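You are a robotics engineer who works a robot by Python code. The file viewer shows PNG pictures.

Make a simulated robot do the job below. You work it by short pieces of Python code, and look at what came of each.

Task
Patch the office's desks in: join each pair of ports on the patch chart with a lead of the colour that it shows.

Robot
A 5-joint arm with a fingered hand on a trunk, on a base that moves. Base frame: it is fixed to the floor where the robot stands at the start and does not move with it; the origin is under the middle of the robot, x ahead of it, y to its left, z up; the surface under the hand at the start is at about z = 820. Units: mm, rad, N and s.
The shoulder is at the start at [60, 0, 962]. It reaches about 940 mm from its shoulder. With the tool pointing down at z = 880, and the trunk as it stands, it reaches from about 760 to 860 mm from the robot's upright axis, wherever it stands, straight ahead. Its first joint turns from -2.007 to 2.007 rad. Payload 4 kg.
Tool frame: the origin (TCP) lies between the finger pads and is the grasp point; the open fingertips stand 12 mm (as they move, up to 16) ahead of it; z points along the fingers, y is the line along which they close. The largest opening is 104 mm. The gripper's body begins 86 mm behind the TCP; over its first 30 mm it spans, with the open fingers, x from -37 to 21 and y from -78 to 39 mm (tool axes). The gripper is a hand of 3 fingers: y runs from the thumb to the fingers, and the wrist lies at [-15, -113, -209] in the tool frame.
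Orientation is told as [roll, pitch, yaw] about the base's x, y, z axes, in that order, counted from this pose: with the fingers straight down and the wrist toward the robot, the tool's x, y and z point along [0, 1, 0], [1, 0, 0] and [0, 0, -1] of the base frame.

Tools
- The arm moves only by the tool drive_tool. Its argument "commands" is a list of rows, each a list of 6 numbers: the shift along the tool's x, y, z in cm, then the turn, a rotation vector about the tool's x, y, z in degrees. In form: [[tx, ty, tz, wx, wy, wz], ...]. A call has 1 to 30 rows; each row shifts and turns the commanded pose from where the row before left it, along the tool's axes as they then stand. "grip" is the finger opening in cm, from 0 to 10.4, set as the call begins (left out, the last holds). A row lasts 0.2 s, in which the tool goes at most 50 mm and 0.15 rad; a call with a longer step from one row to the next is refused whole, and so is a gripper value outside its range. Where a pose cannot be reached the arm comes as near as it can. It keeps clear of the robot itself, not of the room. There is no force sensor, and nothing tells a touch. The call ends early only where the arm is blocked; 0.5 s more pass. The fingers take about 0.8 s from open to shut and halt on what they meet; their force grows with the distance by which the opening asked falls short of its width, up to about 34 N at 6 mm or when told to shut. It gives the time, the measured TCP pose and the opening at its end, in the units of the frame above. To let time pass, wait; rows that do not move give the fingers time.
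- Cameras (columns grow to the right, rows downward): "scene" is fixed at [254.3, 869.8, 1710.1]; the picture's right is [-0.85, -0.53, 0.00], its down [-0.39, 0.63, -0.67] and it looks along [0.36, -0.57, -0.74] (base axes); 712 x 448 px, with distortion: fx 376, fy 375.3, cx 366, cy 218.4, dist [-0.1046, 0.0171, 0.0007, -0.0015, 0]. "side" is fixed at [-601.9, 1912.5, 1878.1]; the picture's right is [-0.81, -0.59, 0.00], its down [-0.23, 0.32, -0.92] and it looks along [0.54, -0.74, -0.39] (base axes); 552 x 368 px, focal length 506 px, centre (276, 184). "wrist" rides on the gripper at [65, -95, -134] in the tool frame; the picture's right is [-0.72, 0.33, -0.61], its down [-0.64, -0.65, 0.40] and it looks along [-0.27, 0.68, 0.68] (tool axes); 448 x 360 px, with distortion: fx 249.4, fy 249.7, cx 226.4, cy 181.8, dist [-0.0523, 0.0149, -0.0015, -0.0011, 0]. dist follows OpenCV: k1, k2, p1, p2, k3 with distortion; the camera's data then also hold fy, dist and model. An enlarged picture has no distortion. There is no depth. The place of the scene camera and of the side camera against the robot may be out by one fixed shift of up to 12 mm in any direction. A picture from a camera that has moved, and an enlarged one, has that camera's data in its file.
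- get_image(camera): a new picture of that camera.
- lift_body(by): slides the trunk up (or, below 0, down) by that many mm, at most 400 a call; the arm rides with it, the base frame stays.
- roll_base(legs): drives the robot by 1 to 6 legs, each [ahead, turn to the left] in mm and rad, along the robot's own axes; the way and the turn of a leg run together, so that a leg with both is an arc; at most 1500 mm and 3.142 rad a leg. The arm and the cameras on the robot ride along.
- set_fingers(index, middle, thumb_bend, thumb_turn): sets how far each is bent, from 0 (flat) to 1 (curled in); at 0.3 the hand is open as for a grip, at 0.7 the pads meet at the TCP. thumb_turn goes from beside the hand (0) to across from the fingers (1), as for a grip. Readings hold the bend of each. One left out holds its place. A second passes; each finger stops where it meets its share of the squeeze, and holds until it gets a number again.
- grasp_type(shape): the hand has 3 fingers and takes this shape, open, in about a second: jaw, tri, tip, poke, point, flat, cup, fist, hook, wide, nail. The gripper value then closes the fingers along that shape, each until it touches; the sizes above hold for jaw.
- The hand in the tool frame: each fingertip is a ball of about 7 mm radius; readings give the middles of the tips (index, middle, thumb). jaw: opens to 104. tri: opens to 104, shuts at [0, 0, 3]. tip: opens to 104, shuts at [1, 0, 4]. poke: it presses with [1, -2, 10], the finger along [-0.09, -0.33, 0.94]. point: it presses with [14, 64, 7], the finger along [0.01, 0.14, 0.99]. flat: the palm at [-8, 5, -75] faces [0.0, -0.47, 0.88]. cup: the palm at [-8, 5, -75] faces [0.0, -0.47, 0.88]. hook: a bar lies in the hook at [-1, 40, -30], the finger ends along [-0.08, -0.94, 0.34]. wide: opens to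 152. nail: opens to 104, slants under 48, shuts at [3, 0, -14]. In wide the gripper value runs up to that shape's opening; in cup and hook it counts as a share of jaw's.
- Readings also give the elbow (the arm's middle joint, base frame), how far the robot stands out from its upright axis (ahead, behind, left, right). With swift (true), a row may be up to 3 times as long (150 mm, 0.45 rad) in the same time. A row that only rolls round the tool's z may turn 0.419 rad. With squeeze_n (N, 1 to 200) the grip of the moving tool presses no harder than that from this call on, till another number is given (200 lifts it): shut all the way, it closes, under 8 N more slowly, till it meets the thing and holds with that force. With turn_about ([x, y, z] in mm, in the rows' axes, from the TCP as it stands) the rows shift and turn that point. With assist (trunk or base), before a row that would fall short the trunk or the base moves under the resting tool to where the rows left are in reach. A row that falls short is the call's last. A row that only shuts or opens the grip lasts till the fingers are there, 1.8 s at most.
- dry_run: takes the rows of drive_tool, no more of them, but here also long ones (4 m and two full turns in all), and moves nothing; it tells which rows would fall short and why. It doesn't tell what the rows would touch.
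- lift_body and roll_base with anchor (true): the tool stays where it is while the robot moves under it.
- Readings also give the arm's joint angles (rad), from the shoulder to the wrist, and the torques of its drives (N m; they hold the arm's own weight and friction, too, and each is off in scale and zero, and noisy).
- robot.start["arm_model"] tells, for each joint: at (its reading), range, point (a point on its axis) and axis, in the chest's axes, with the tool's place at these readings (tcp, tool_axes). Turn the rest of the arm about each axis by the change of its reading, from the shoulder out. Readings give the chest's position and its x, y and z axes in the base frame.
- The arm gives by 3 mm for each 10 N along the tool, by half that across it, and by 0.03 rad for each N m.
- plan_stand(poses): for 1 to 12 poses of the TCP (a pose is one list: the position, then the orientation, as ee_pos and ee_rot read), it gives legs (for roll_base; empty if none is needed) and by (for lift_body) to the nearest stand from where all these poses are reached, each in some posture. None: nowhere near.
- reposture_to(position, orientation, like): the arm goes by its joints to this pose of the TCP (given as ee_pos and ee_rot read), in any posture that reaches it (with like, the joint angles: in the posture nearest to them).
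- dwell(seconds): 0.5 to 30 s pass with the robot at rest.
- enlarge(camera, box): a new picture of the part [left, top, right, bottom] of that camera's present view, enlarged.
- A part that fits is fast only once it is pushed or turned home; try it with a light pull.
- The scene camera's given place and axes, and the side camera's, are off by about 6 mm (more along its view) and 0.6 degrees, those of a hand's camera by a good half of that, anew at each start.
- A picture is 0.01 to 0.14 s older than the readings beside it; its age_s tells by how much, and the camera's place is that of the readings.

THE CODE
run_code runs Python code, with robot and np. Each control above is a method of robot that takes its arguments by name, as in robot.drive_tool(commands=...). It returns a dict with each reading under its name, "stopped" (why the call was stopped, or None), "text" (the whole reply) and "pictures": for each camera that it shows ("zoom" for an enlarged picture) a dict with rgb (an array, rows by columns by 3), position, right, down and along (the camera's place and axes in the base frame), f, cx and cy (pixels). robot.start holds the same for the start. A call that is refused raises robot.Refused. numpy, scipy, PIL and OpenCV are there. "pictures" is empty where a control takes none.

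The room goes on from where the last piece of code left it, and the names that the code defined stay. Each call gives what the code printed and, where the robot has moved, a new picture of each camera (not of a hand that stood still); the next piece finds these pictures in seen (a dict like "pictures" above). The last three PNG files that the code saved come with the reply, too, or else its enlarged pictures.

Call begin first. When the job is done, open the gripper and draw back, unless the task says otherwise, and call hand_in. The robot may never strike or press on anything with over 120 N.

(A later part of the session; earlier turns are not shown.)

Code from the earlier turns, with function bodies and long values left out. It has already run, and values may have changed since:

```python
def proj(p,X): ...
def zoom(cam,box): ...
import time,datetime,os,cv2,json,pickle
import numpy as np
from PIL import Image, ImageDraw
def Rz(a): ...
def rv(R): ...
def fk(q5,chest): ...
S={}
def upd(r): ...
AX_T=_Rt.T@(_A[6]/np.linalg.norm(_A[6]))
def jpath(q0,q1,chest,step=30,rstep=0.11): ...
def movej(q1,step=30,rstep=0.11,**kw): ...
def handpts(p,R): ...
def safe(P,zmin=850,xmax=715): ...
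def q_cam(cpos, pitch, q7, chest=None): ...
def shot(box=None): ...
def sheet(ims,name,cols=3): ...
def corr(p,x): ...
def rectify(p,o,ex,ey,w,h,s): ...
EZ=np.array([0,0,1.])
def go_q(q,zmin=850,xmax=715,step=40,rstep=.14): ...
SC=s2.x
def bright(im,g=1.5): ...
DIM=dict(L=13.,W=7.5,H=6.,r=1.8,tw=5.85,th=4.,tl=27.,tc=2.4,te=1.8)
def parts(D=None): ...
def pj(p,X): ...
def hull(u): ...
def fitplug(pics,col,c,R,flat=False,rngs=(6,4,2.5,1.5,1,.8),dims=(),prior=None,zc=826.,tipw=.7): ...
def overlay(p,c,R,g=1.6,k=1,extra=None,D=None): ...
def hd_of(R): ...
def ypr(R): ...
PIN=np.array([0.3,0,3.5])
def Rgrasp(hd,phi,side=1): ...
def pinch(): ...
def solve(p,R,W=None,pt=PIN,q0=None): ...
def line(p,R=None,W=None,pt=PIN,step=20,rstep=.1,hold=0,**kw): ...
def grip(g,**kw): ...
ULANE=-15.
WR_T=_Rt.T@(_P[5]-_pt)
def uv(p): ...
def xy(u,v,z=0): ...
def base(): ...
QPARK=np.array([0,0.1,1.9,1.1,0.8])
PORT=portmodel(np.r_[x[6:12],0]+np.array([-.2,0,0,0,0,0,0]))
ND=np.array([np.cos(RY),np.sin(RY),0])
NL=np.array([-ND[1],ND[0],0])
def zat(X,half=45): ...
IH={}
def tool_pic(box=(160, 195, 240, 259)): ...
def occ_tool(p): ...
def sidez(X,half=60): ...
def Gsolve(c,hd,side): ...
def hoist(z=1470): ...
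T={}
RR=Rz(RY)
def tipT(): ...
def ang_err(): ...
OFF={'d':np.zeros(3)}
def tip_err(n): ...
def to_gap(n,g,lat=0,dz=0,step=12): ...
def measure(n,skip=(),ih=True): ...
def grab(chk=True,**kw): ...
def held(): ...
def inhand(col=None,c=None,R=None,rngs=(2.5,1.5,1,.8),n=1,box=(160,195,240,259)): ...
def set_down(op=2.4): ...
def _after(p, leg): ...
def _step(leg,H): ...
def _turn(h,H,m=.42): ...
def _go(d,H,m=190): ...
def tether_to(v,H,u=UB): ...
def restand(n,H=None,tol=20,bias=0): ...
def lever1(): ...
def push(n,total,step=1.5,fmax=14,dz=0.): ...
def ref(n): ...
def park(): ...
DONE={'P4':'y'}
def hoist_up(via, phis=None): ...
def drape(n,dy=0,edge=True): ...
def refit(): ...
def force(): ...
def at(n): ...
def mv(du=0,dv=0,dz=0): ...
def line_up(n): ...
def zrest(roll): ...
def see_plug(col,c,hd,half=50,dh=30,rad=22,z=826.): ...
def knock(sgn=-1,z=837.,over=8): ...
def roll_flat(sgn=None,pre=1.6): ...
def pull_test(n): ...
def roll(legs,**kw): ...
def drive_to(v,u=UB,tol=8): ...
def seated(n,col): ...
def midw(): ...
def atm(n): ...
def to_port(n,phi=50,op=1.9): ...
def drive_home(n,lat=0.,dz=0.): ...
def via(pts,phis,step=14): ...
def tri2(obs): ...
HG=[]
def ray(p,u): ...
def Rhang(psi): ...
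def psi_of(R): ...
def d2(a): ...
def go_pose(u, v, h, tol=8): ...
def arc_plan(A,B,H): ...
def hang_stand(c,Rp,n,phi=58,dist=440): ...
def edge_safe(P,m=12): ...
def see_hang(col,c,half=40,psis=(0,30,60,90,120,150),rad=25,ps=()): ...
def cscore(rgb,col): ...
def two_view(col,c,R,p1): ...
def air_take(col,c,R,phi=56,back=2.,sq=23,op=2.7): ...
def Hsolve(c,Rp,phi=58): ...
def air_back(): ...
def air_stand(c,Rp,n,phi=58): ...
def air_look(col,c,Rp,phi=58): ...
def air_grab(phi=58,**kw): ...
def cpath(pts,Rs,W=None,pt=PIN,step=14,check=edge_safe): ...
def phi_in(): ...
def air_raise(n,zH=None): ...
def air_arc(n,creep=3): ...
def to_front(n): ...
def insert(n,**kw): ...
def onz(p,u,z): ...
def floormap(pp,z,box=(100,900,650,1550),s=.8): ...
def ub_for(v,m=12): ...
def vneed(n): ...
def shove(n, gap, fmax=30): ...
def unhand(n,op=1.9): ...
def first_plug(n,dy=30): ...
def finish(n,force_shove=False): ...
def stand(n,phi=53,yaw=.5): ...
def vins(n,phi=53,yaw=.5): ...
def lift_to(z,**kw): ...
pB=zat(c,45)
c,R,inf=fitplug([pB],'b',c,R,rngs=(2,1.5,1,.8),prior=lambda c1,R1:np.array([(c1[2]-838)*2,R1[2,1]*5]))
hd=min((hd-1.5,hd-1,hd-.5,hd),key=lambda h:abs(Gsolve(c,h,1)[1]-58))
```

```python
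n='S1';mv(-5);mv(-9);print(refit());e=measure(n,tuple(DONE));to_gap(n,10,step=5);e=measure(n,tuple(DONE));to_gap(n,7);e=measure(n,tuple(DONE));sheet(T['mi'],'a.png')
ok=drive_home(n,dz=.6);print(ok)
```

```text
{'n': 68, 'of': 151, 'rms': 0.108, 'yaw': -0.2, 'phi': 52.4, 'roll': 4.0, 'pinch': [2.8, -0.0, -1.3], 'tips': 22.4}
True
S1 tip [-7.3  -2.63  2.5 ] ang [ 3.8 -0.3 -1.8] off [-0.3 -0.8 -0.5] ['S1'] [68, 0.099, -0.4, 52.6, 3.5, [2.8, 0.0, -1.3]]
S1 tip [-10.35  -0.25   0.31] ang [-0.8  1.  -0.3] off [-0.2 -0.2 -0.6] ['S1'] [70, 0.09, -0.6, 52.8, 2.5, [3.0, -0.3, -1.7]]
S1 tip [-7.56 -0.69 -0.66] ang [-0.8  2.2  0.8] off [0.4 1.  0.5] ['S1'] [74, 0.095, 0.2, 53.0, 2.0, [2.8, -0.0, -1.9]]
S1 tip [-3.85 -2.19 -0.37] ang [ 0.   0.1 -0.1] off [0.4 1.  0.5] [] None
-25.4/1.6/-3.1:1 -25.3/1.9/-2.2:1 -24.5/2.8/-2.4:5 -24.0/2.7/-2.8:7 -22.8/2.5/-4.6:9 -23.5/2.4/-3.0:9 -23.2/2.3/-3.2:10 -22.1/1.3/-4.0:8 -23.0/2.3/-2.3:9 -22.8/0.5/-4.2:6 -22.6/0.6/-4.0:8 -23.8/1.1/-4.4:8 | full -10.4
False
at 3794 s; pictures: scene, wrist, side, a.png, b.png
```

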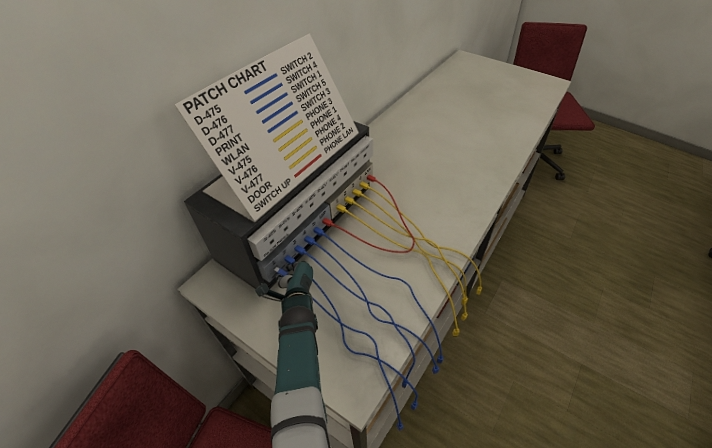

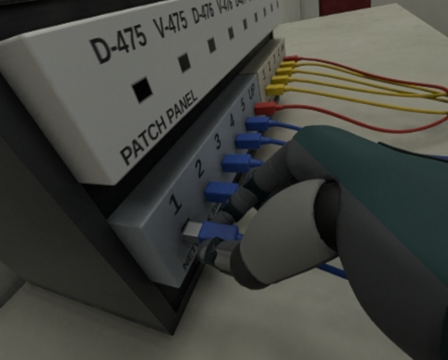

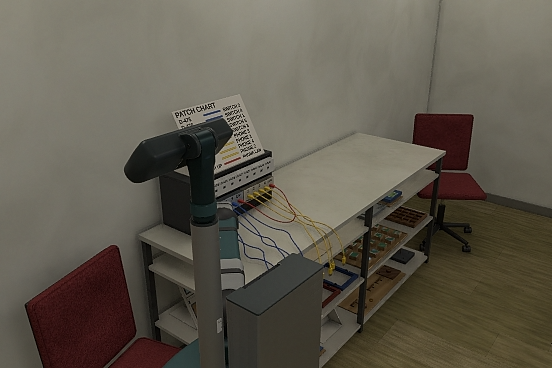

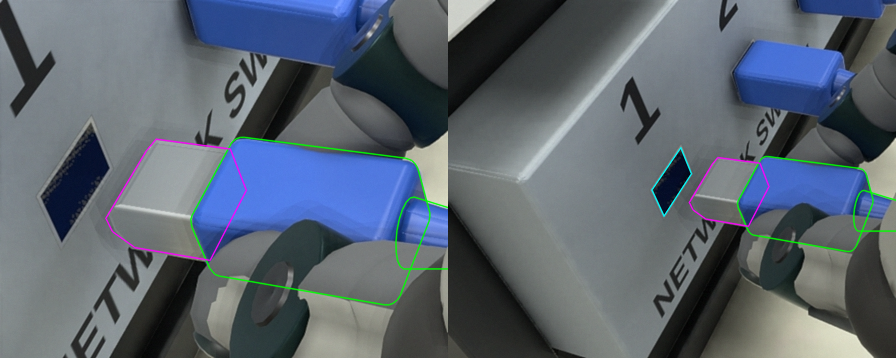

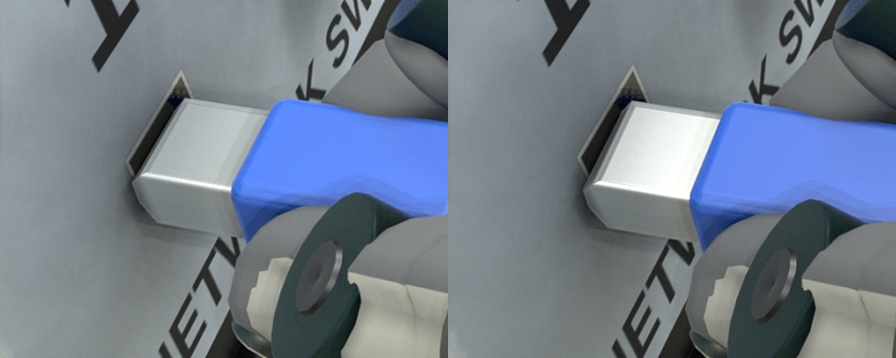

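```python
src='''
def contact_fix(n,gap=0.):
    # offset (left, up) from the plug's tip to the port, given that the tip stands 'gap' off the panel
    inf,im=inhand(box=(155,195,235,259));p=tool_pic((155,195,235,259));A=S['R'].T@RR;nd,nl,ez=A.T
    tp=parts()[2]@IH['R'].T+IH['c'];t=tipT();t=t+nd*((tp@nd).max()-t@nd+gap);s=8
    V,Z=np.meshgrid(np.arange(14,-14,-1/s),np.arange(11,-11,-1/s));P=t+V[...,None]*nl+Z[...,None]*ez;U=pj(p,P.reshape(-1,3)).reshape(*V.shape,2).astype(np.float32)
    m=np.zeros(p['rgb'].shape[:2],np.uint8)
    for Q in parts(): u=pj(p,Q@IH['R'].T+IH['c']);cv2.fillConvexPoly(m,np.round(u[hull(u)]).astype(np.int32),1)
    m=cv2.dilate(m,np.ones((7,7),np.uint8))|occ_tool(p).astype(np.uint8)
    rgb=cv2.remap(p['rgb'],U[...,0],U[...,1],cv2.INTER_LINEAR);g=rgb.astype(np.float32).mean(2);vis=cv2.remap(1-m,U[...,0],U[...,1],cv2.INTER_NEAREST)>0
    hi=np.percentile(g[vis],65);lo=np.percentile(g[vis],2);w=np.clip((lo+.48*(hi-lo)-g)/(.2*(hi-lo)),-1,1)*vis
    C=cv2.matchTemplate(w.astype(np.float32),np.ones((9*s,13*s),np.float32),cv2.TM_CCORR)
    jj,ii=np.mgrid[:C.shape[0],:C.shape[1]];dv=14-(ii+6.5*s)/s;dz=11-(jj+4.5*s)/s;C2=C/s/s-.03*np.hypot(dv,dz)
    j,i=np.unravel_index(C2.argmax(),C.shape);o=bright(rgb,1.8);o[~vis]=o[~vis]*.6;cv2.rectangle(o,(int(i),int(j)),(int(i+13*s),int(j+9*s)),(0,255,0),1)
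    cv2.drawMarker(o,(14*s,11*s),(255,0,255),cv2.MARKER_CROSS,12,1);T['cf']=[im,cv2.resize(o,None,fx=2,fy=2)]
    return float(dv[j,i]),float(dz[j,i]),round(float(C[j,i]/s/s),1)
'''
open('lib14.py','a').write(src);exec(src)
print(force(),contact_fix(n));sheet(T['cf'],'a.png')
```

```text
8.116978503267761 (-4.25, -1.5, 18.3)
at 3795 s; pictures: a.png
```

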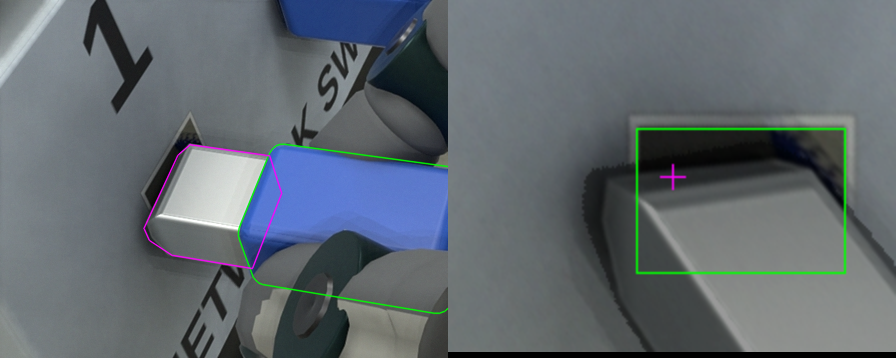

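```python
src='''
def push_in(n,L,retries=3):
    lg=lambda:L.append('%.1f/%.1f/%.1f:%.0f'%(*at(n),force()))
    po=IH['R'].T@(PIN-IH['c']);full=-(DIM['L']-po[0]);mouth=full-13.3
    for tr in range(retries+1):
        for k in range(12):
            if at(n)[0]>mouth+4.2 or (force()>4.5 and at(n)[0]<mouth+2.6) or force()>7: break
            mv(1.3);lg()
        if at(n)[0]>mouth+3.2: break
        if tr==retries: return False
        for k in range(6):
            if force()<3: break
            mv(-1.);lg()
        dv,dz,sc=contact_fix(n);L.append('[fix %.1f %.1f %.0f]'%(dv,dz,sc))
        po=IH['R'].T@(PIN-IH['c']);full=-(DIM['L']-po[0]);mouth=full-13.3
        if np.hypot(dv,dz)<1.0 and at(n)[0]>mouth+1.2: mv(1.3,dv,dz);mv(1.3);mv(1.3);lg();continue
        mv(-3.);mv(0,dv,dz);lg()
    T['im_c']=bright(shot([160,205,230,261])['rgb'],1.8)
    hi=0
    for k in range(30):
        u=at(n)[0];f=force();hi=hi+1 if (f>11 and u>full-.6) else 0
        if not held() or f>16 or hi>=3 or u>full+3.: break
        mv(1.3,float(np.clip(-atm(n)[1],-1,1))*.3,float(np.clip(po[2]-at(n)[2],-1.2,1.2))*.55);lg()
    return at(n)[0]>full-1.5 and held()
def drive_home(n,lat=0.,dz=0.,start=True):
    L=[]
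    if start:
        e=tip_err(n);mv(-e[0]-3.,lat-e[1],dz-e[2])
    ok=push_in(n,L);print(' '.join(L),'| full',round(-(DIM['L']-(IH['R'].T@(PIN-IH['c']))[0]),1))
    T['im_d']=bright(shot([160,205,230,261])['rgb'],1.8);T.setdefault('im_c',T['im_d']);sheet([T['im_c'],T['im_d']],'b.png');return ok
def line_up(n):
    sk=tuple(DONE)
    to_gap(n,45,step=15);measure(n,sk)
    to_gap(n,15,step=8);e=measure(n,sk);E=[e[1:]]
    for k in range(2):
        m=np.mean(E,0)*(.8 if k==0 else 1);mv(-e[0]-12+2*k,-m[0],-m[1]);E=[a-m for a in E];e=measure(n,sk);E.append(e[1:])
    T['lu']=np.mean(E,0);sheet(T['mi'],'b.png');return e
def insert(n,lined=False):
    if not lined:
        e=line_up(n);a=ang_err();assert abs(a[0])<6 and abs(a[2])<6 and abs(a[1])<22,a
        mv(-e[0]-3.,-T['lu'][0],-T['lu'][1])
    ok=drive_home(n,start=False);po=IH['R'].T@(PIN-IH['c'])
    if ok: ok=pull_test(n)
    if held() and at(n)[0]>-(DIM['L']-po[0])-7: return finish(n,not ok)
    print('NOT IN');return False
'''
open('lib14.py','a').write(src);exec(src)
print(insert('S1',lined=True))
```

```text
-23.4/1.5/-4.8:7 -23.0/2.9/-3.8:6 -23.4/2.9/-3.9:2 [fix -5.2 -1.2 19] -25.3/-3.1/-4.8:-0 -24.5/-3.6/-5.1:0 -24.4/-3.4/-5.0:2 -23.2/-3.6/-4.8:5 -24.2/-3.4/-5.6:3 -24.4/-3.6/-5.8:1 [fix 2.1 0.9 54] -27.0/-1.8/-3.0:1 -25.6/-1.5/-3.9:1 -24.0/-1.4/-4.5:1 -22.9/0.1/-4.6:1 -21.6/-0.1/-3.5:2 -20.7/-2.1/-2.4:3 -20.3/-2.1/-2.1:5 -20.7/-1.7/-2.0:4 -20.7/-2.2/-2.0:2 [fix 1.1 -6.5 20] -23.7/0.0/-9.7:1 -23.3/-0.1/-9.6:3 -24.4/-0.6/-9.5:6 | full -8.4
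NOT IN
False
at 3809 s; pictures: scene, wrist, side, b.png
```

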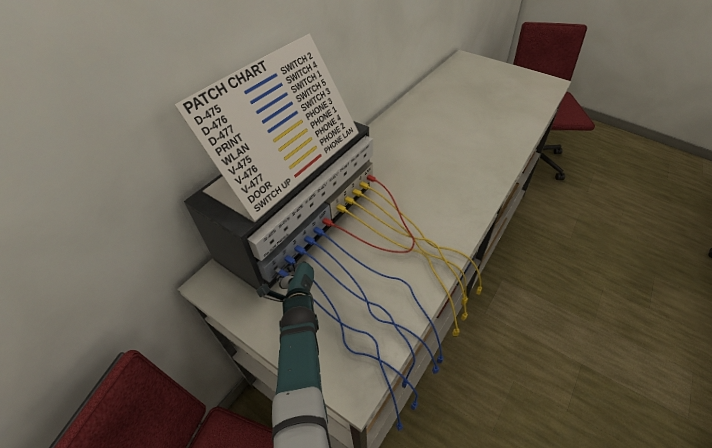

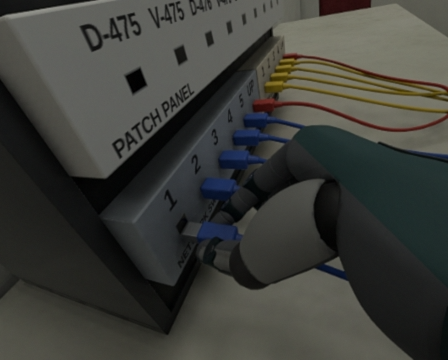

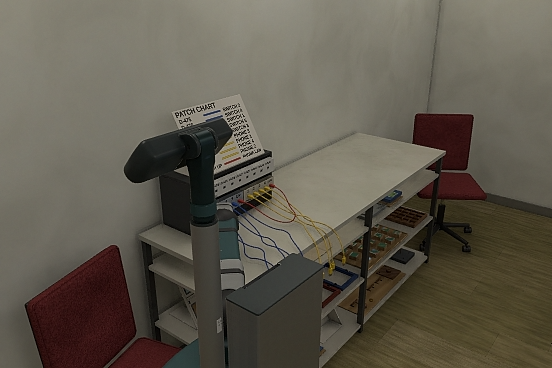

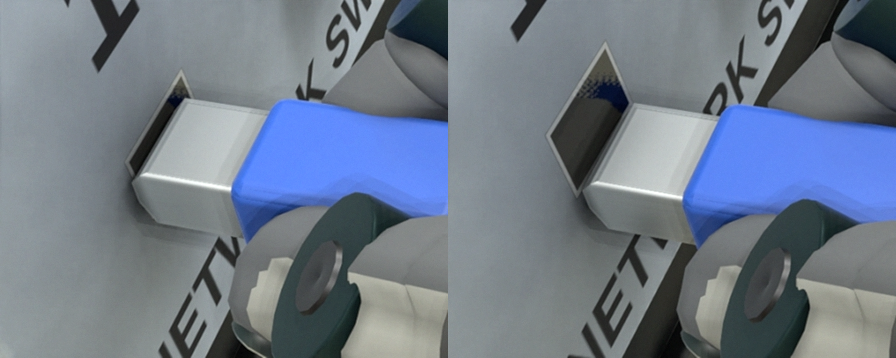

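```python
src='''
def push_in(n,L,retries=3):
    lg=lambda:L.append('%.1f/%.1f/%.1f:%.0f'%(*at(n),force()))
    po=IH['R'].T@(PIN-IH['c']);full=-(DIM['L']-po[0]);mouth=full-13.3
    for tr in range(retries+1):
        for k in range(14):
            if at(n)[0]>mouth+4.5 or force()>7.5: break
            mv(1.3,0,float(np.clip(po[2]-at(n)[2],-1,1))*.5*(at(n)[0]>mouth+2.2));lg()
        if at(n)[0]>mouth+2.6: break
        if tr==retries: return False
        for k in range(6):
            if force()<3.5: break
            mv(-1.);lg()
        old=dict(IH);dv,dz,sc=contact_fix(n);IH.update(old);L.append('[fix %.1f %.1f %.0f]'%(dv,dz,sc))
        if dz<-3 and sc<30: return False
        mv(-3.);mv(0,dv*.75,dz*.85);lg()
    T['im_c']=bright(shot([160,205,230,261])['rgb'],1.8)
    hi=0
    for k in range(30):
        u=at(n)[0];f=force();hi=hi+1 if (f>11 and u>full-.6) else 0
        if not held() or f>16 or hi>=3 or u>full+2.5: break
        mv(1.3,float(np.clip(-atm(n)[1],-1,1))*.3,float(np.clip(po[2]-at(n)[2],-1.2,1.2))*.55);lg()
    return at(n)[0]>full-1.5 and held()
'''
open('lib14.py','a').write(src);exec(src)
mv(-6);mv(-14,0,5);print(refit());print(insert('S1'))
```

```text
{'n': 74, 'of': 155, 'rms': 0.121, 'yaw': 2.8, 'phi': 47.2, 'roll': 2.2, 'pinch': [3.0, 0.2, -1.6], 'tips': 22.0}
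True
S1 tip [-43.1    1.8   -1.02] ang [-0.2 -3.7 -1.5] off [-0.2 -0.6 -0.5] ['S1'] [73, 0.082, 1.3, 49.8, 1.1, [3.1, 0.4, -1.4]]
S1 tip [-15.83  -1.09   1.3 ] ang [-1.1 -2.1  0.3] off [ 0.1 -0.4  0.5] ['S1'] [77, 0.089, 1.4, 50.3, 0.4, [2.8, 0.4, -2.2]]
S1 tip [-11.73   0.02  -1.63] ang [-1.2 -2.6  0.4] off [0.3 0.8 0.6] ['S1'] [73, 0.097, 1.6, 50.3, -0.0, [2.8, 0.4, -2.2]]
S1 tip [-10.61   1.02  -0.87] ang [-2.5 -1.9 -0.1] off [-0.   0.5 -0.4] ['S1'] [74, 0.113, 0.9, 51.0, -1.5, [3.0, 0.3, -2.5]]
-23.6/-1.8/-5.1:1 -22.9/-0.7/-5.4:0 -21.9/-1.3/-3.9:2 -21.0/-0.9/-4.5:3 -20.1/-2.0/-2.0:4 -19.6/-2.3/-2.0:7 -19.4/-2.4/-2.6:9 -18.5/-1.8/-3.8:12 -17.0/-2.1/-3.4:14 -15.0/-1.5/-5.3:11 -13.1/-0.9/-4.2:11 -14.4/-0.7/-3.3:11 -12.3/0.0/-2.9:12 -11.2/-1.0/-2.8:12 -10.9/-1.2/-2.9:12 -9.2/-1.2/-1.3:14 -8.8/-0.2/-3.1:15 -8.6/-0.3/-2.9:16 | full -9.0
pull -4.8 N moved 0.2
S1 gap 1.0 [-0.1  0.1] [ 1.1 -0.6 -0.2] {'n': 111, 'of': 154, 'rms': 0.212} []
True
at 3844 s; pictures: scene, wrist, side, b.png
```

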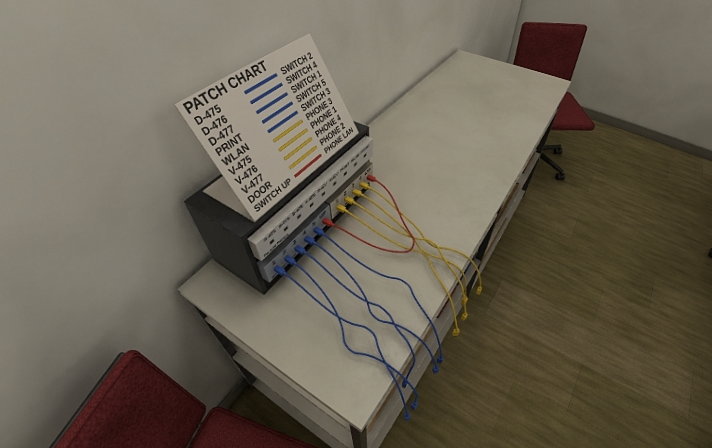

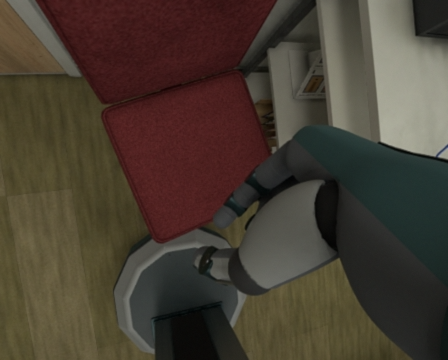

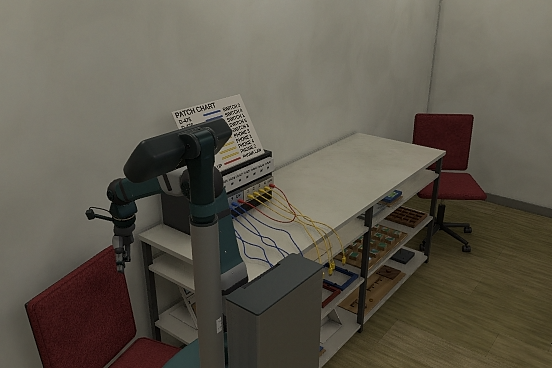

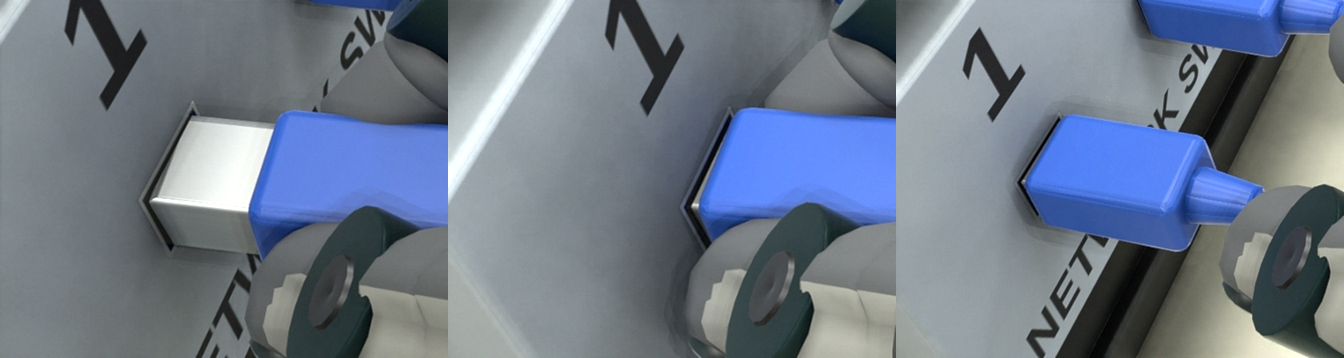

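```python
shove('S1',2.,fmax=26);park()
```

```text
-34.7/0.5/2.0:0 -33.7/0.4/-0.3:3 -35.0/-2.0/-0.3:3 -33.4/0.5/0.8:5 -33.0/0.3/0.6:8 -32.9/-1.1/-0.8:8 -30.7/-0.9/1.9:11 -30.7/-0.4/1.7:13 -30.3/-0.3/1.5:17 -30.1/-0.3/0.1:18 -29.5/-1.4/0.7:22 20.4
S1 gap 0.2 [ 0.6 -0.3] [-0.3 -1.1  0.5] {'n': 116, 'of': 157, 'rms': 0.26} []
at 3873 s; pictures: scene, wrist, side, b.png
```

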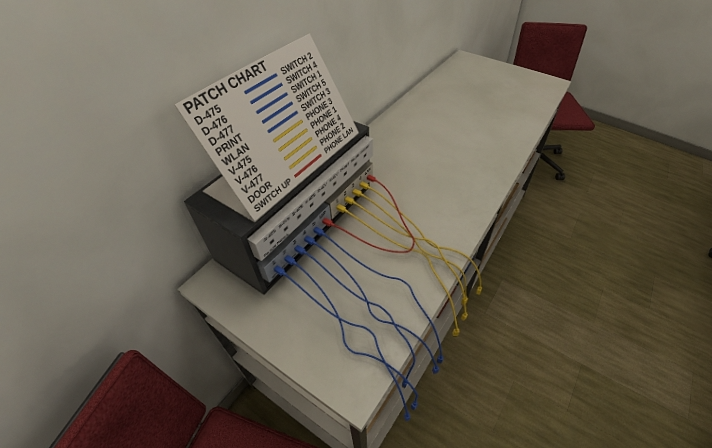

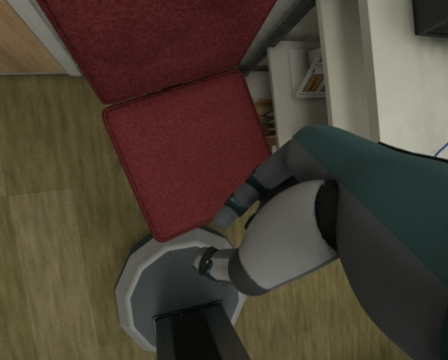

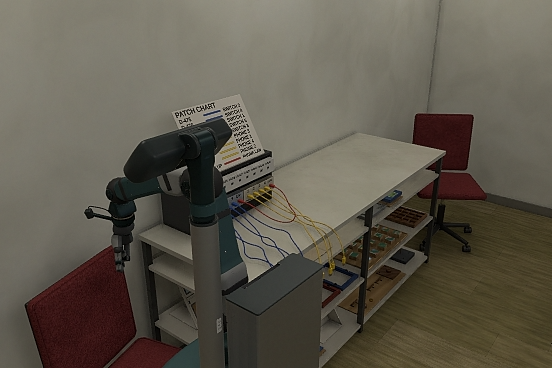

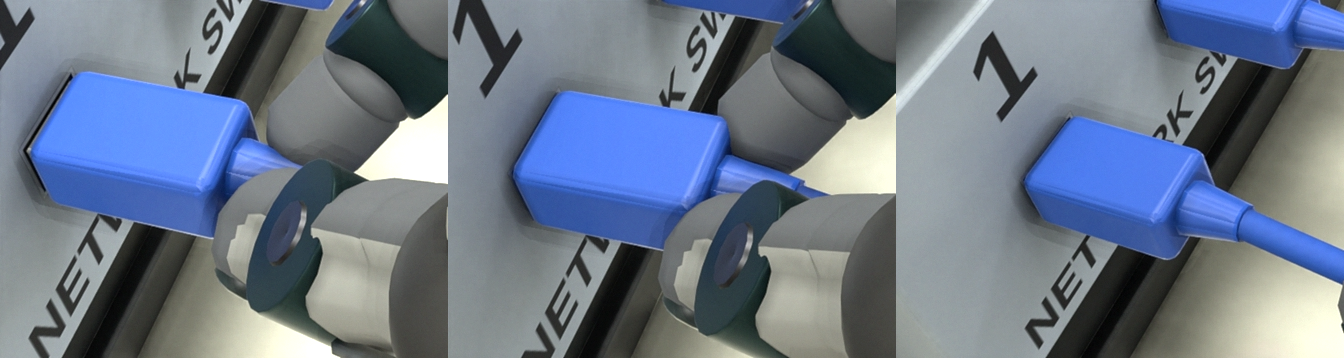

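```python
drive_to(360,u=0,tol=25);lift_to(1150)
ims={};pics=[]
for grp in (['S1','S2','S3'],['S4','S5','UP'],['P1','P2','P3'],['P4','LAN']):
    X=np.mean([PORT[k] for k in grp],0);cp=X-ND*115+EZ*215
    q,ok=q_cam(cp,2.95,0.8);P=[fk(q,S['chest'])];H=handpts(*P[0]);print(ok,np.round([(H@ND).max(),H[:,2].min()]));assert ok and safe(P,940,715)
    go_q(q,zmin=930,xmax=722)
    for k in grp:
        p=zat(PORT[k]-ND*8,22);ims[k]=cv2.putText(bright(rectify(p,PORT[k]-ND*10+EZ*5.7,-NL,-ND,26,36,11),1.8).copy(),k,(5,25),0,.8,(255,255,255),2)
sheet(list(ims.values()),'a.png',6)
```

```text
True [701. 940.]
Traceback (most recent call last):
  File "code180", line 5, in <module>
    q,ok=q_cam(cp,2.95,0.8);P=[fk(q,S['chest'])];H=handpts(*P[0]);print(ok,np.round([(H@ND).max(),H[:,2].min()]));assert ok and safe(P,940,715)
                                                                                                                         ^^^^^^^^^^^^^^^^^^^^^^
AssertionError
at 3890 s; pictures: scene, wrist, side
```

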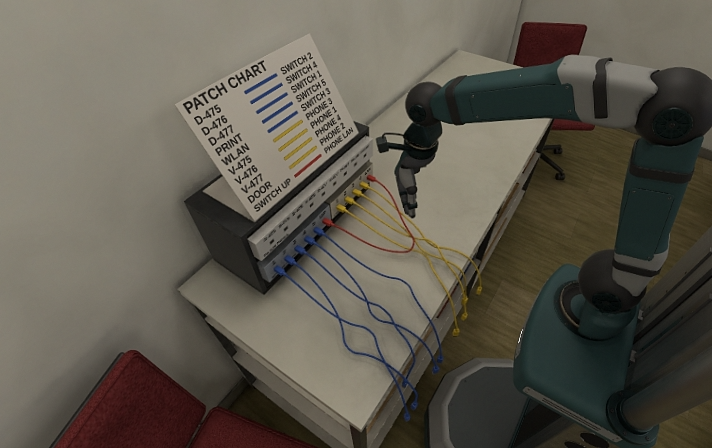

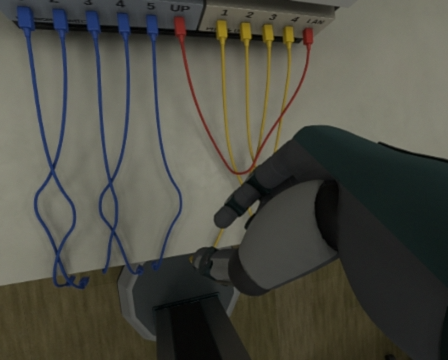

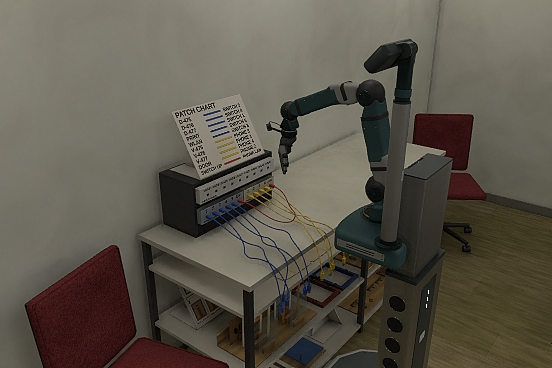

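```python
def top_check(groups,name='a.png',cols=6):
    ims={}
    for grp in groups:
        X=np.mean([PORT[k] for k in grp],0);cp=X-ND*130+EZ*(240 if X[2]<950 else 230)
        q,ok=q_cam(cp,2.95,0.8);P=[fk(q,S['chest'])];assert ok and safe(P,950,715)
        go_q(q,zmin=950,xmax=722)
        for k in grp:
            p=zat(PORT[k]-ND*8,22);ims[k]=cv2.putText(bright(rectify(p,PORT[k]-ND*10+EZ*5.7,-NL,-ND,26,36,9),1.8).copy(),k,(5,25),0,.8,(255,255,255),2)
    sheet(list(ims.values()),name,cols)
top_check((['S1','S2','S3'],['S4','S5','UP'],['P1','P2','P3'],['P4','LAN']))
o=[]
for v in (560,400,230):
    q,ok=q_cam(xy(400,v,1180),2.9,0.8);go_q(q,zmin=900);o.append(bright(shot([60,0,360,240])['rgb']))
z=corr(zoom('scene',[260,165,500,440]),SC);Image.fromarray(cv2.resize(bright(z['rgb']),None,fx=1.8,fy=1.8,interpolation=cv2.INTER_CUBIC)).save('c.png');sheet(o,'b.png',3)
```

```text
at 3902 s; pictures: scene, wrist, side, a.png, c.png, b.png
```

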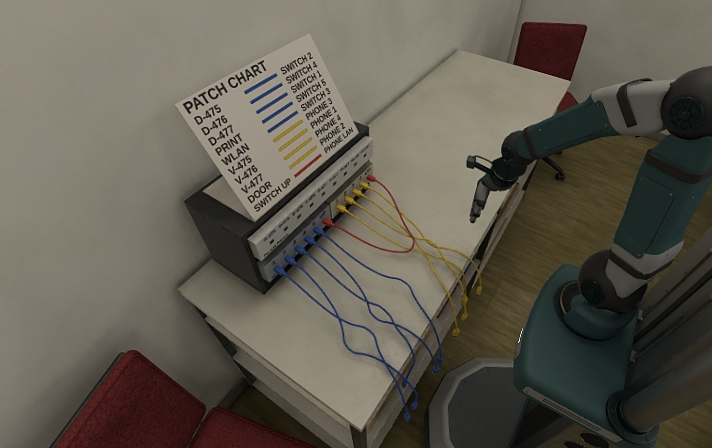

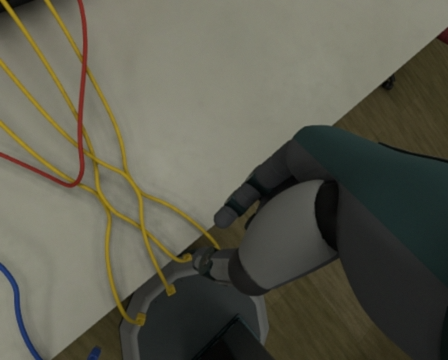

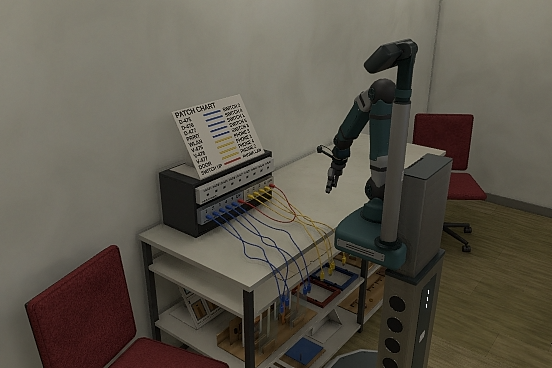

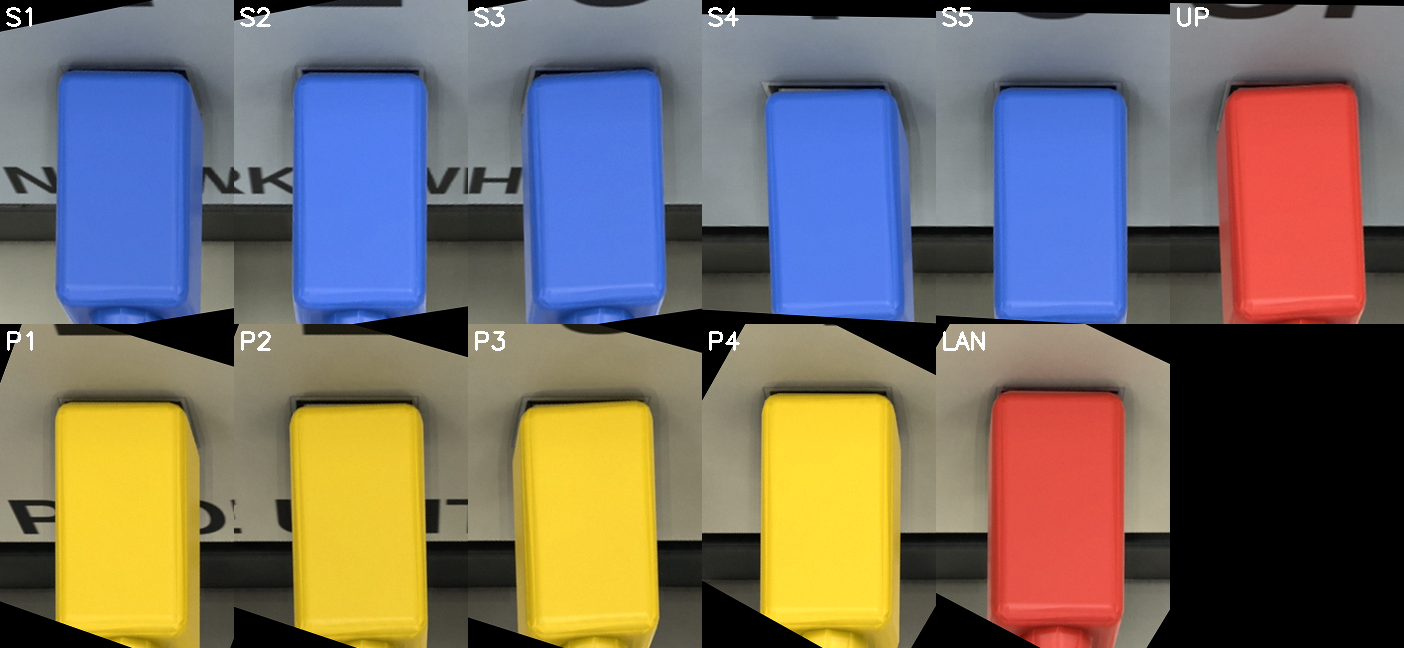

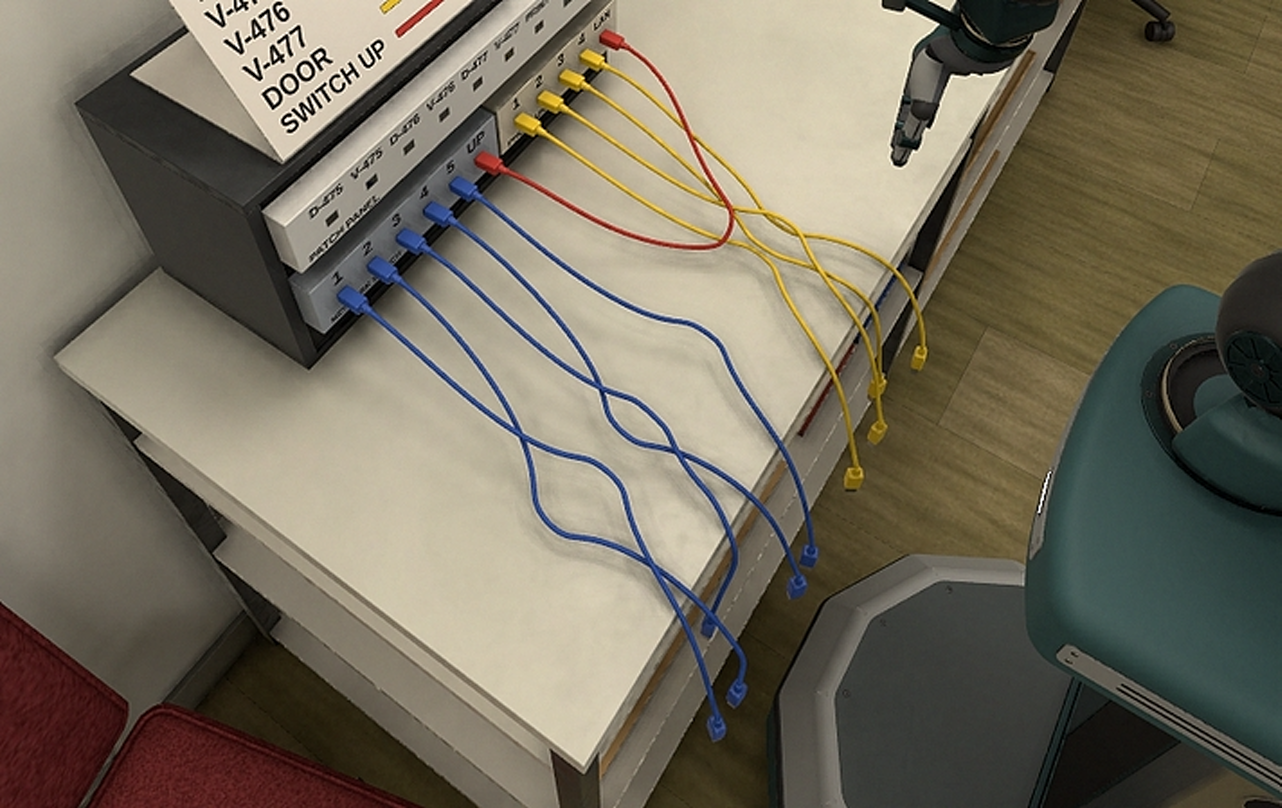

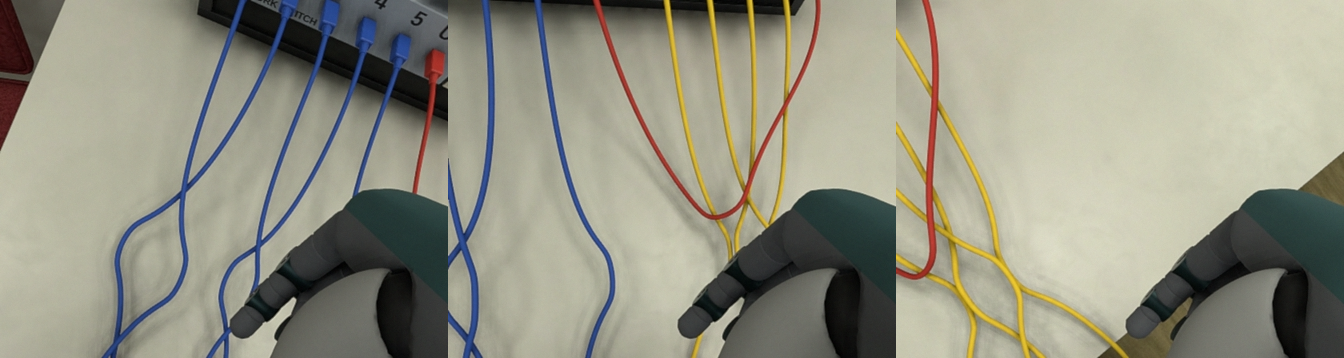

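```python
go_q(QPARK,zmin=900);lift_to(1080);u,v=stand('S4',55,0);print(u,v);drive_to(v,u=min(u,ULANE),tol=15);roll([[ub_for(base()[1])-base()[0],0]]);print(base())
OFF['d']=np.zeros(3);shove('S4',1.8,fmax=30);park();roll([[-250,0]])
z1=corr(zoom('scene',[385,265,505,435]),SC);z2=zoom('side',[265,235,365,320])
Image.fromarray(cv2.resize(bright(z1['rgb']),None,fx=1.5,fy=1.5)).save('a.png');Image.fromarray(cv2.resize(bright(z2['rgb']),None,fx=2,fy=2)).save('c.png')
```

```text
44.0 958.2883896011938
[ 47.15 945.96   0.01]
-35.9/-1.4/3.8:2 -36.2/-0.1/4.8:6 -36.2/1.4/4.5:5 -29.7/-2.0/0.4:4 -30.9/0.6/2.4:5 -30.3/0.3/2.5:7 -30.4/-0.3/1.7:7 -28.2/-0.3/0.1:10 -27.7/-0.1/0.2:14 -29.4/0.2/0.8:16 -29.0/-0.1/0.4:18 22.3
S4 gap -0.3 [0.1 0.1] [ 0.7 -0.9  0.2] {'n': 115, 'of': 155, 'rms': 0.248} []
at 3953 s; pictures: scene, wrist, side, b.png, a.png, c.png
```

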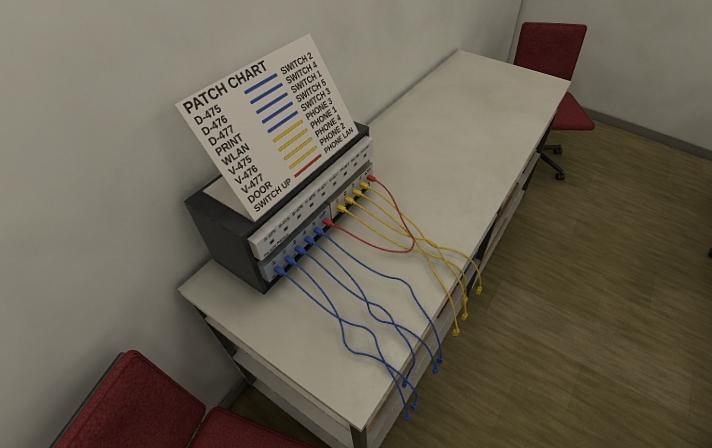

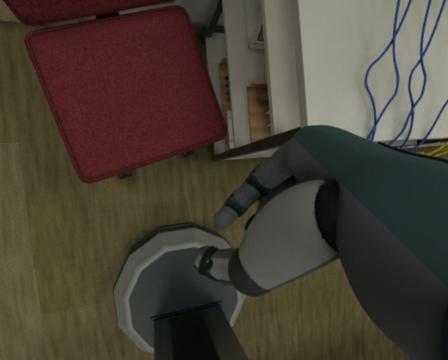

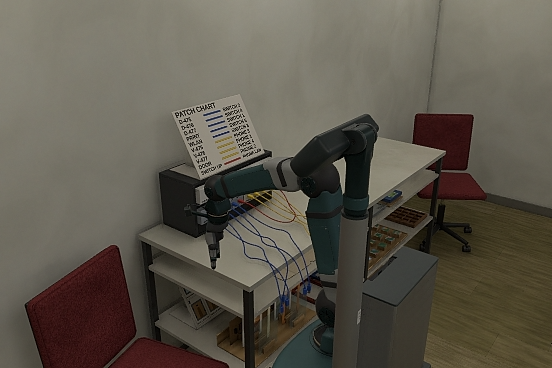

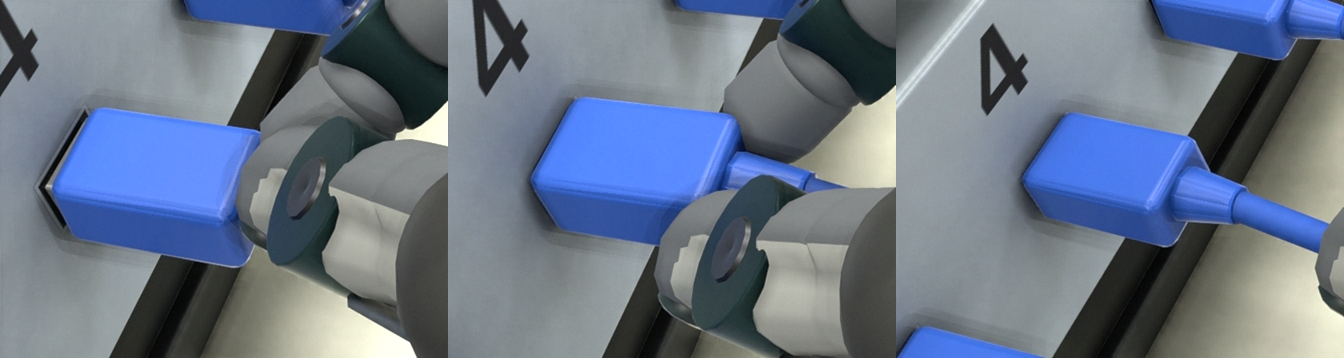

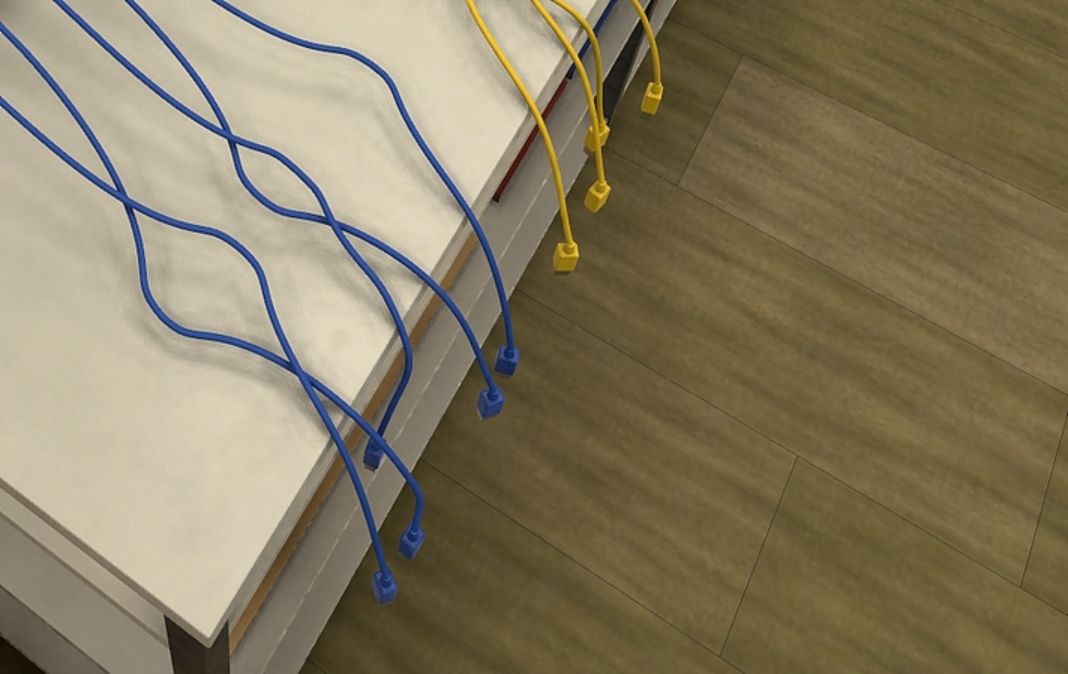

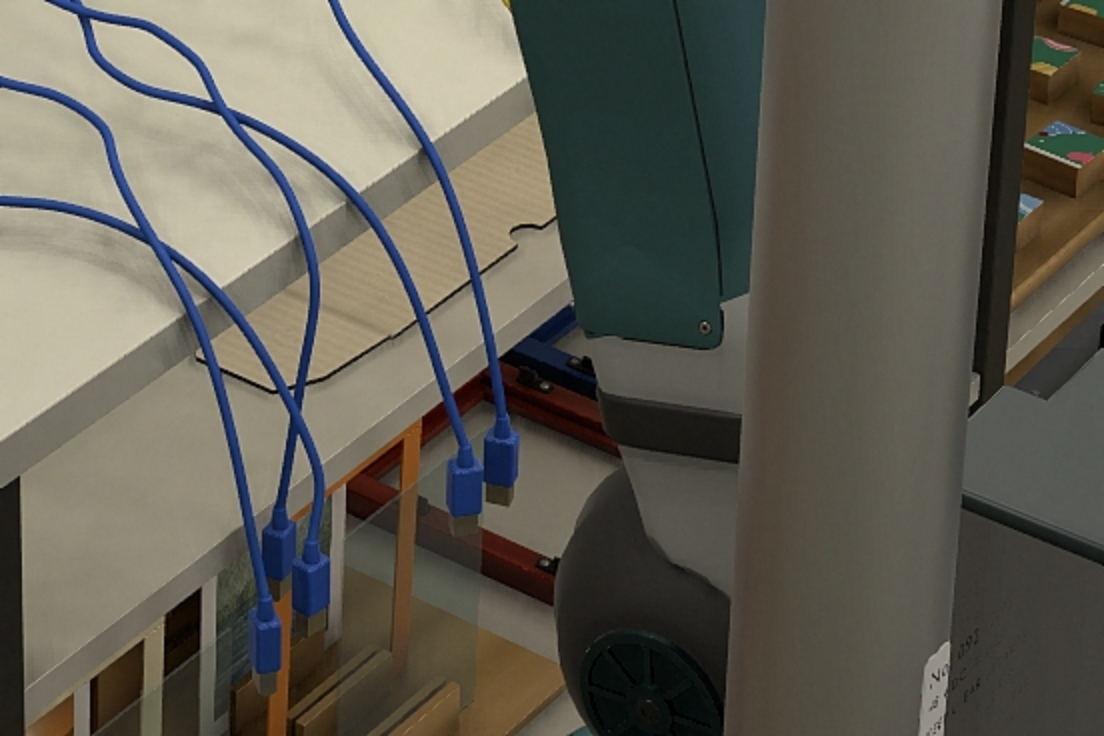

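```python
HT={}
for k,a,b in (('S5',(507,361),(501,457)),('S4',(490,403),(464,487)),('S3',(373,457),(279,550)),('S2',(411,543),(311,585)),('S1',(385,587),(265,643))):
    X,e=tri2([(z1,np.array(a)/1.5),(z2,np.array(b)/2)]);HT[k]=X+[0,0,14]
for k,X in zip(('P1','P2','P3','P4'),HG[1:]): HT[k]=X+[0,0,14]
print({k:np.round(np.r_[uv(X),X[2]]).tolist() for k,X in HT.items()})
src='''
def hang_stand(c,Rp,n,phi=58,dist=440):
    R=Rp@Rgrasp(0,phi);w=uv(c-R@PIN+R@WR_T);a=uv(R@AX_T);be=np.arctan2(a[1],a[0]);sh=w-dist*d2(be)
    B=np.array([-50,vins(n,55,1)-10]);H=np.array([500,(uv(PORT[n])[1]+uv(c)[1])/2+20]);h=be+1.2
    for k in range(6): A=sh-60*d2(h);C,h,dl,r=arc_plan(A,B,H)
    return A,h,be,C,dl,r
'''
open('lib14.py','a').write(src);exec(src)
air_stand(HT['P2'],Rhang(170),'DOOR');air_look('Y',HT['P2'],Rhang(170))
PSI={'P2':psi_of(T['R'])};HT['P2']=T['c']
```

```text
{'S5': [291.0, 435.0, 683.0], 'S4': [287.0, 472.0, 688.0], 'S3': [340.0, 547.0, 671.0], 'S2': [287.0, 591.0, 701.0], 'S1': [289.0, 621.0, 686.0], 'P1': [291.0, 337.0, 684.0], 'P2': [292.0, 274.0, 681.0], 'P3': [316.0, 215.0, 664.0], 'P4': [292.0, 163.0, 679.0]}
stand [ -98. -174.] 430 [123.  45. -73.] [499. 218.] 714
[290.6 277.9] 681.8 {'n': 144, 'of': 161, 'rms': 0.081, 'q': 0.015, 'psi': 167, 'nose': [-0.03, -0.0, -1.0], 'alt': [(167, 0.016), (166, 0.018)]}
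[297.5 279.3] 676.3 {'n': 254, 'of': 324, 'rms': 0.17, 'psi': 162, 'nose': [-0.17, -0.03, -0.99]} hand [ 0.  58.   2.5]
at 3982 s; pictures: scene, wrist, side, a.png
```

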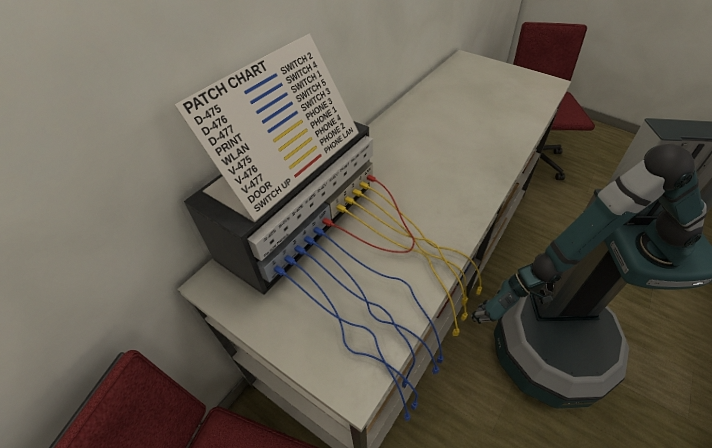

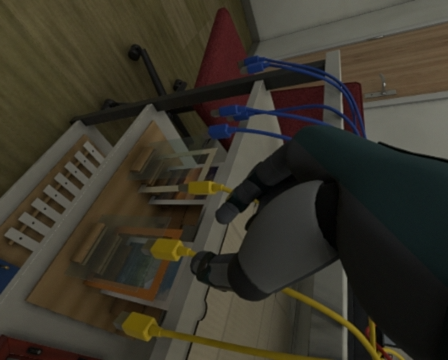

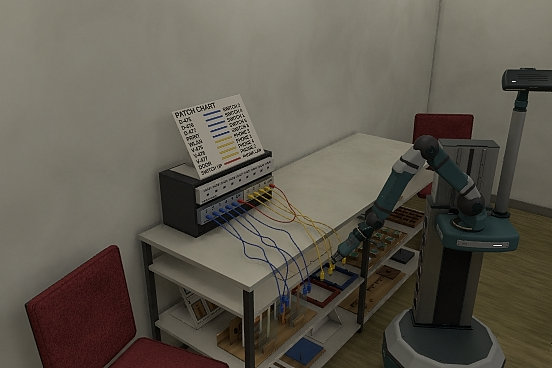

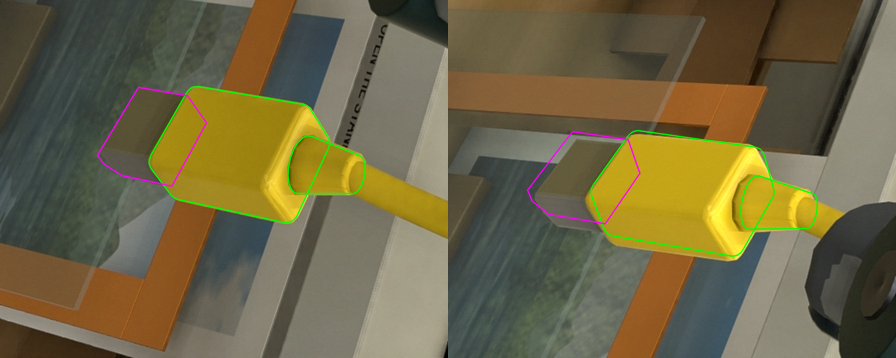

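```python
src='''
def scene_ray(col,c,R):
    u=proj(corr(robot.start['pictures']['scene'],SC),c);p=corr(zoom('scene',[u[0]-22,u[1]-14,u[0]+22,u[1]+14]),SC)
    d=(c-p['position'])/np.linalg.norm(c-p['position']);pr=lambda c1,R1:np.r_[(c1-c)@d*1.,rv(R1@R.T)*60]
    c1,R1,inf=fitplug([p],col,c,R,rngs=(5,3,2,1.55),prior=pr);return p,c1,inf
def air_fit(col,c,rad=14):
    cw,R,inf,im,p=see_hang(col,c,rad=rad);dw=(cw-p['position'])/np.linalg.norm(cw-p['position']);cw=cw+dw*3.5
    ps,cs,si=scene_ray(col,cw,R);X,e=tri2([(p,pj(p,cw)),(ps,pj(ps,cs))]);k=float((X-cw)@dw)
    good=si['n']>.55*si['of'] and si['rms']<.5 and abs(k)<9 and max(e)<2.5
    c=cw+dw*k*(.75 if good else 0);inf.update(k=round(k,1),miss=e[0],good=bool(good),sn=si['n'])
    return c,R,inf,im,cv2.resize(overlay(ps,cs,R),(572,360))
def air_look(col,c,Rp,phi=58,rad=14):
    W=np.eye(3)*100;B,q,e=Hsolve(c,Rp,phi);Rh=B@Rgrasp(0,phi).T;hp=c+Rh@[-58,0,36]
    if abs(S['r']['opening']-27)>3: grip(2.7)
    if np.linalg.norm(pinch()-hp)>110:
        q1,_,_=solve(hp-ND*55+EZ*150,B,np.eye(3)*50,q0=q);qs,P=jpath(S['q'],q1,S['chest']);assert edge_safe(P);movej(q1)
    assert edge_safe([(hp-B@PIN,B)],8);line(hp,B,W);upd(robot.dwell(seconds=.5))
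    c,R,inf,im,im2=air_fit(col,c,rad);B,q,e=Hsolve(c,R,phi);print(np.round(uv(c),1),round(c[2],1),inf,'hand',e)
    T.update(c=c,R=R,inf=inf,im=im,col=col,e=e);sheet([im,im2],'a.png')
def air_grab(phi=58,**kw):
    assert T['inf']['q']<.03 and abs(T['e'][2])<11
    i1,i2=air_take(T['col'],T['c'],T['R'],phi=phi,**kw);sheet([T['im'],i1,i2],'a.png');print('held',held());return held()
'''
open('lib14.py','a').write(src);exec(src)
air_look('Y',xy(292,277,681),Rhang(167))
```

```text
[291.6 278.4] 680.7 {'n': 146, 'of': 152, 'rms': 0.094, 'q': 0.012, 'psi': 166, 'nose': [-0.01, -0.01, -1.0], 'alt': [(166, 0.012), (167, 0.012)], 'k': -1.0, 'miss': 0.7, 'good': True, 'sn': 76} hand [ 0.  58.   3.9]
at 3984 s; pictures: scene, wrist, side, a.png
```

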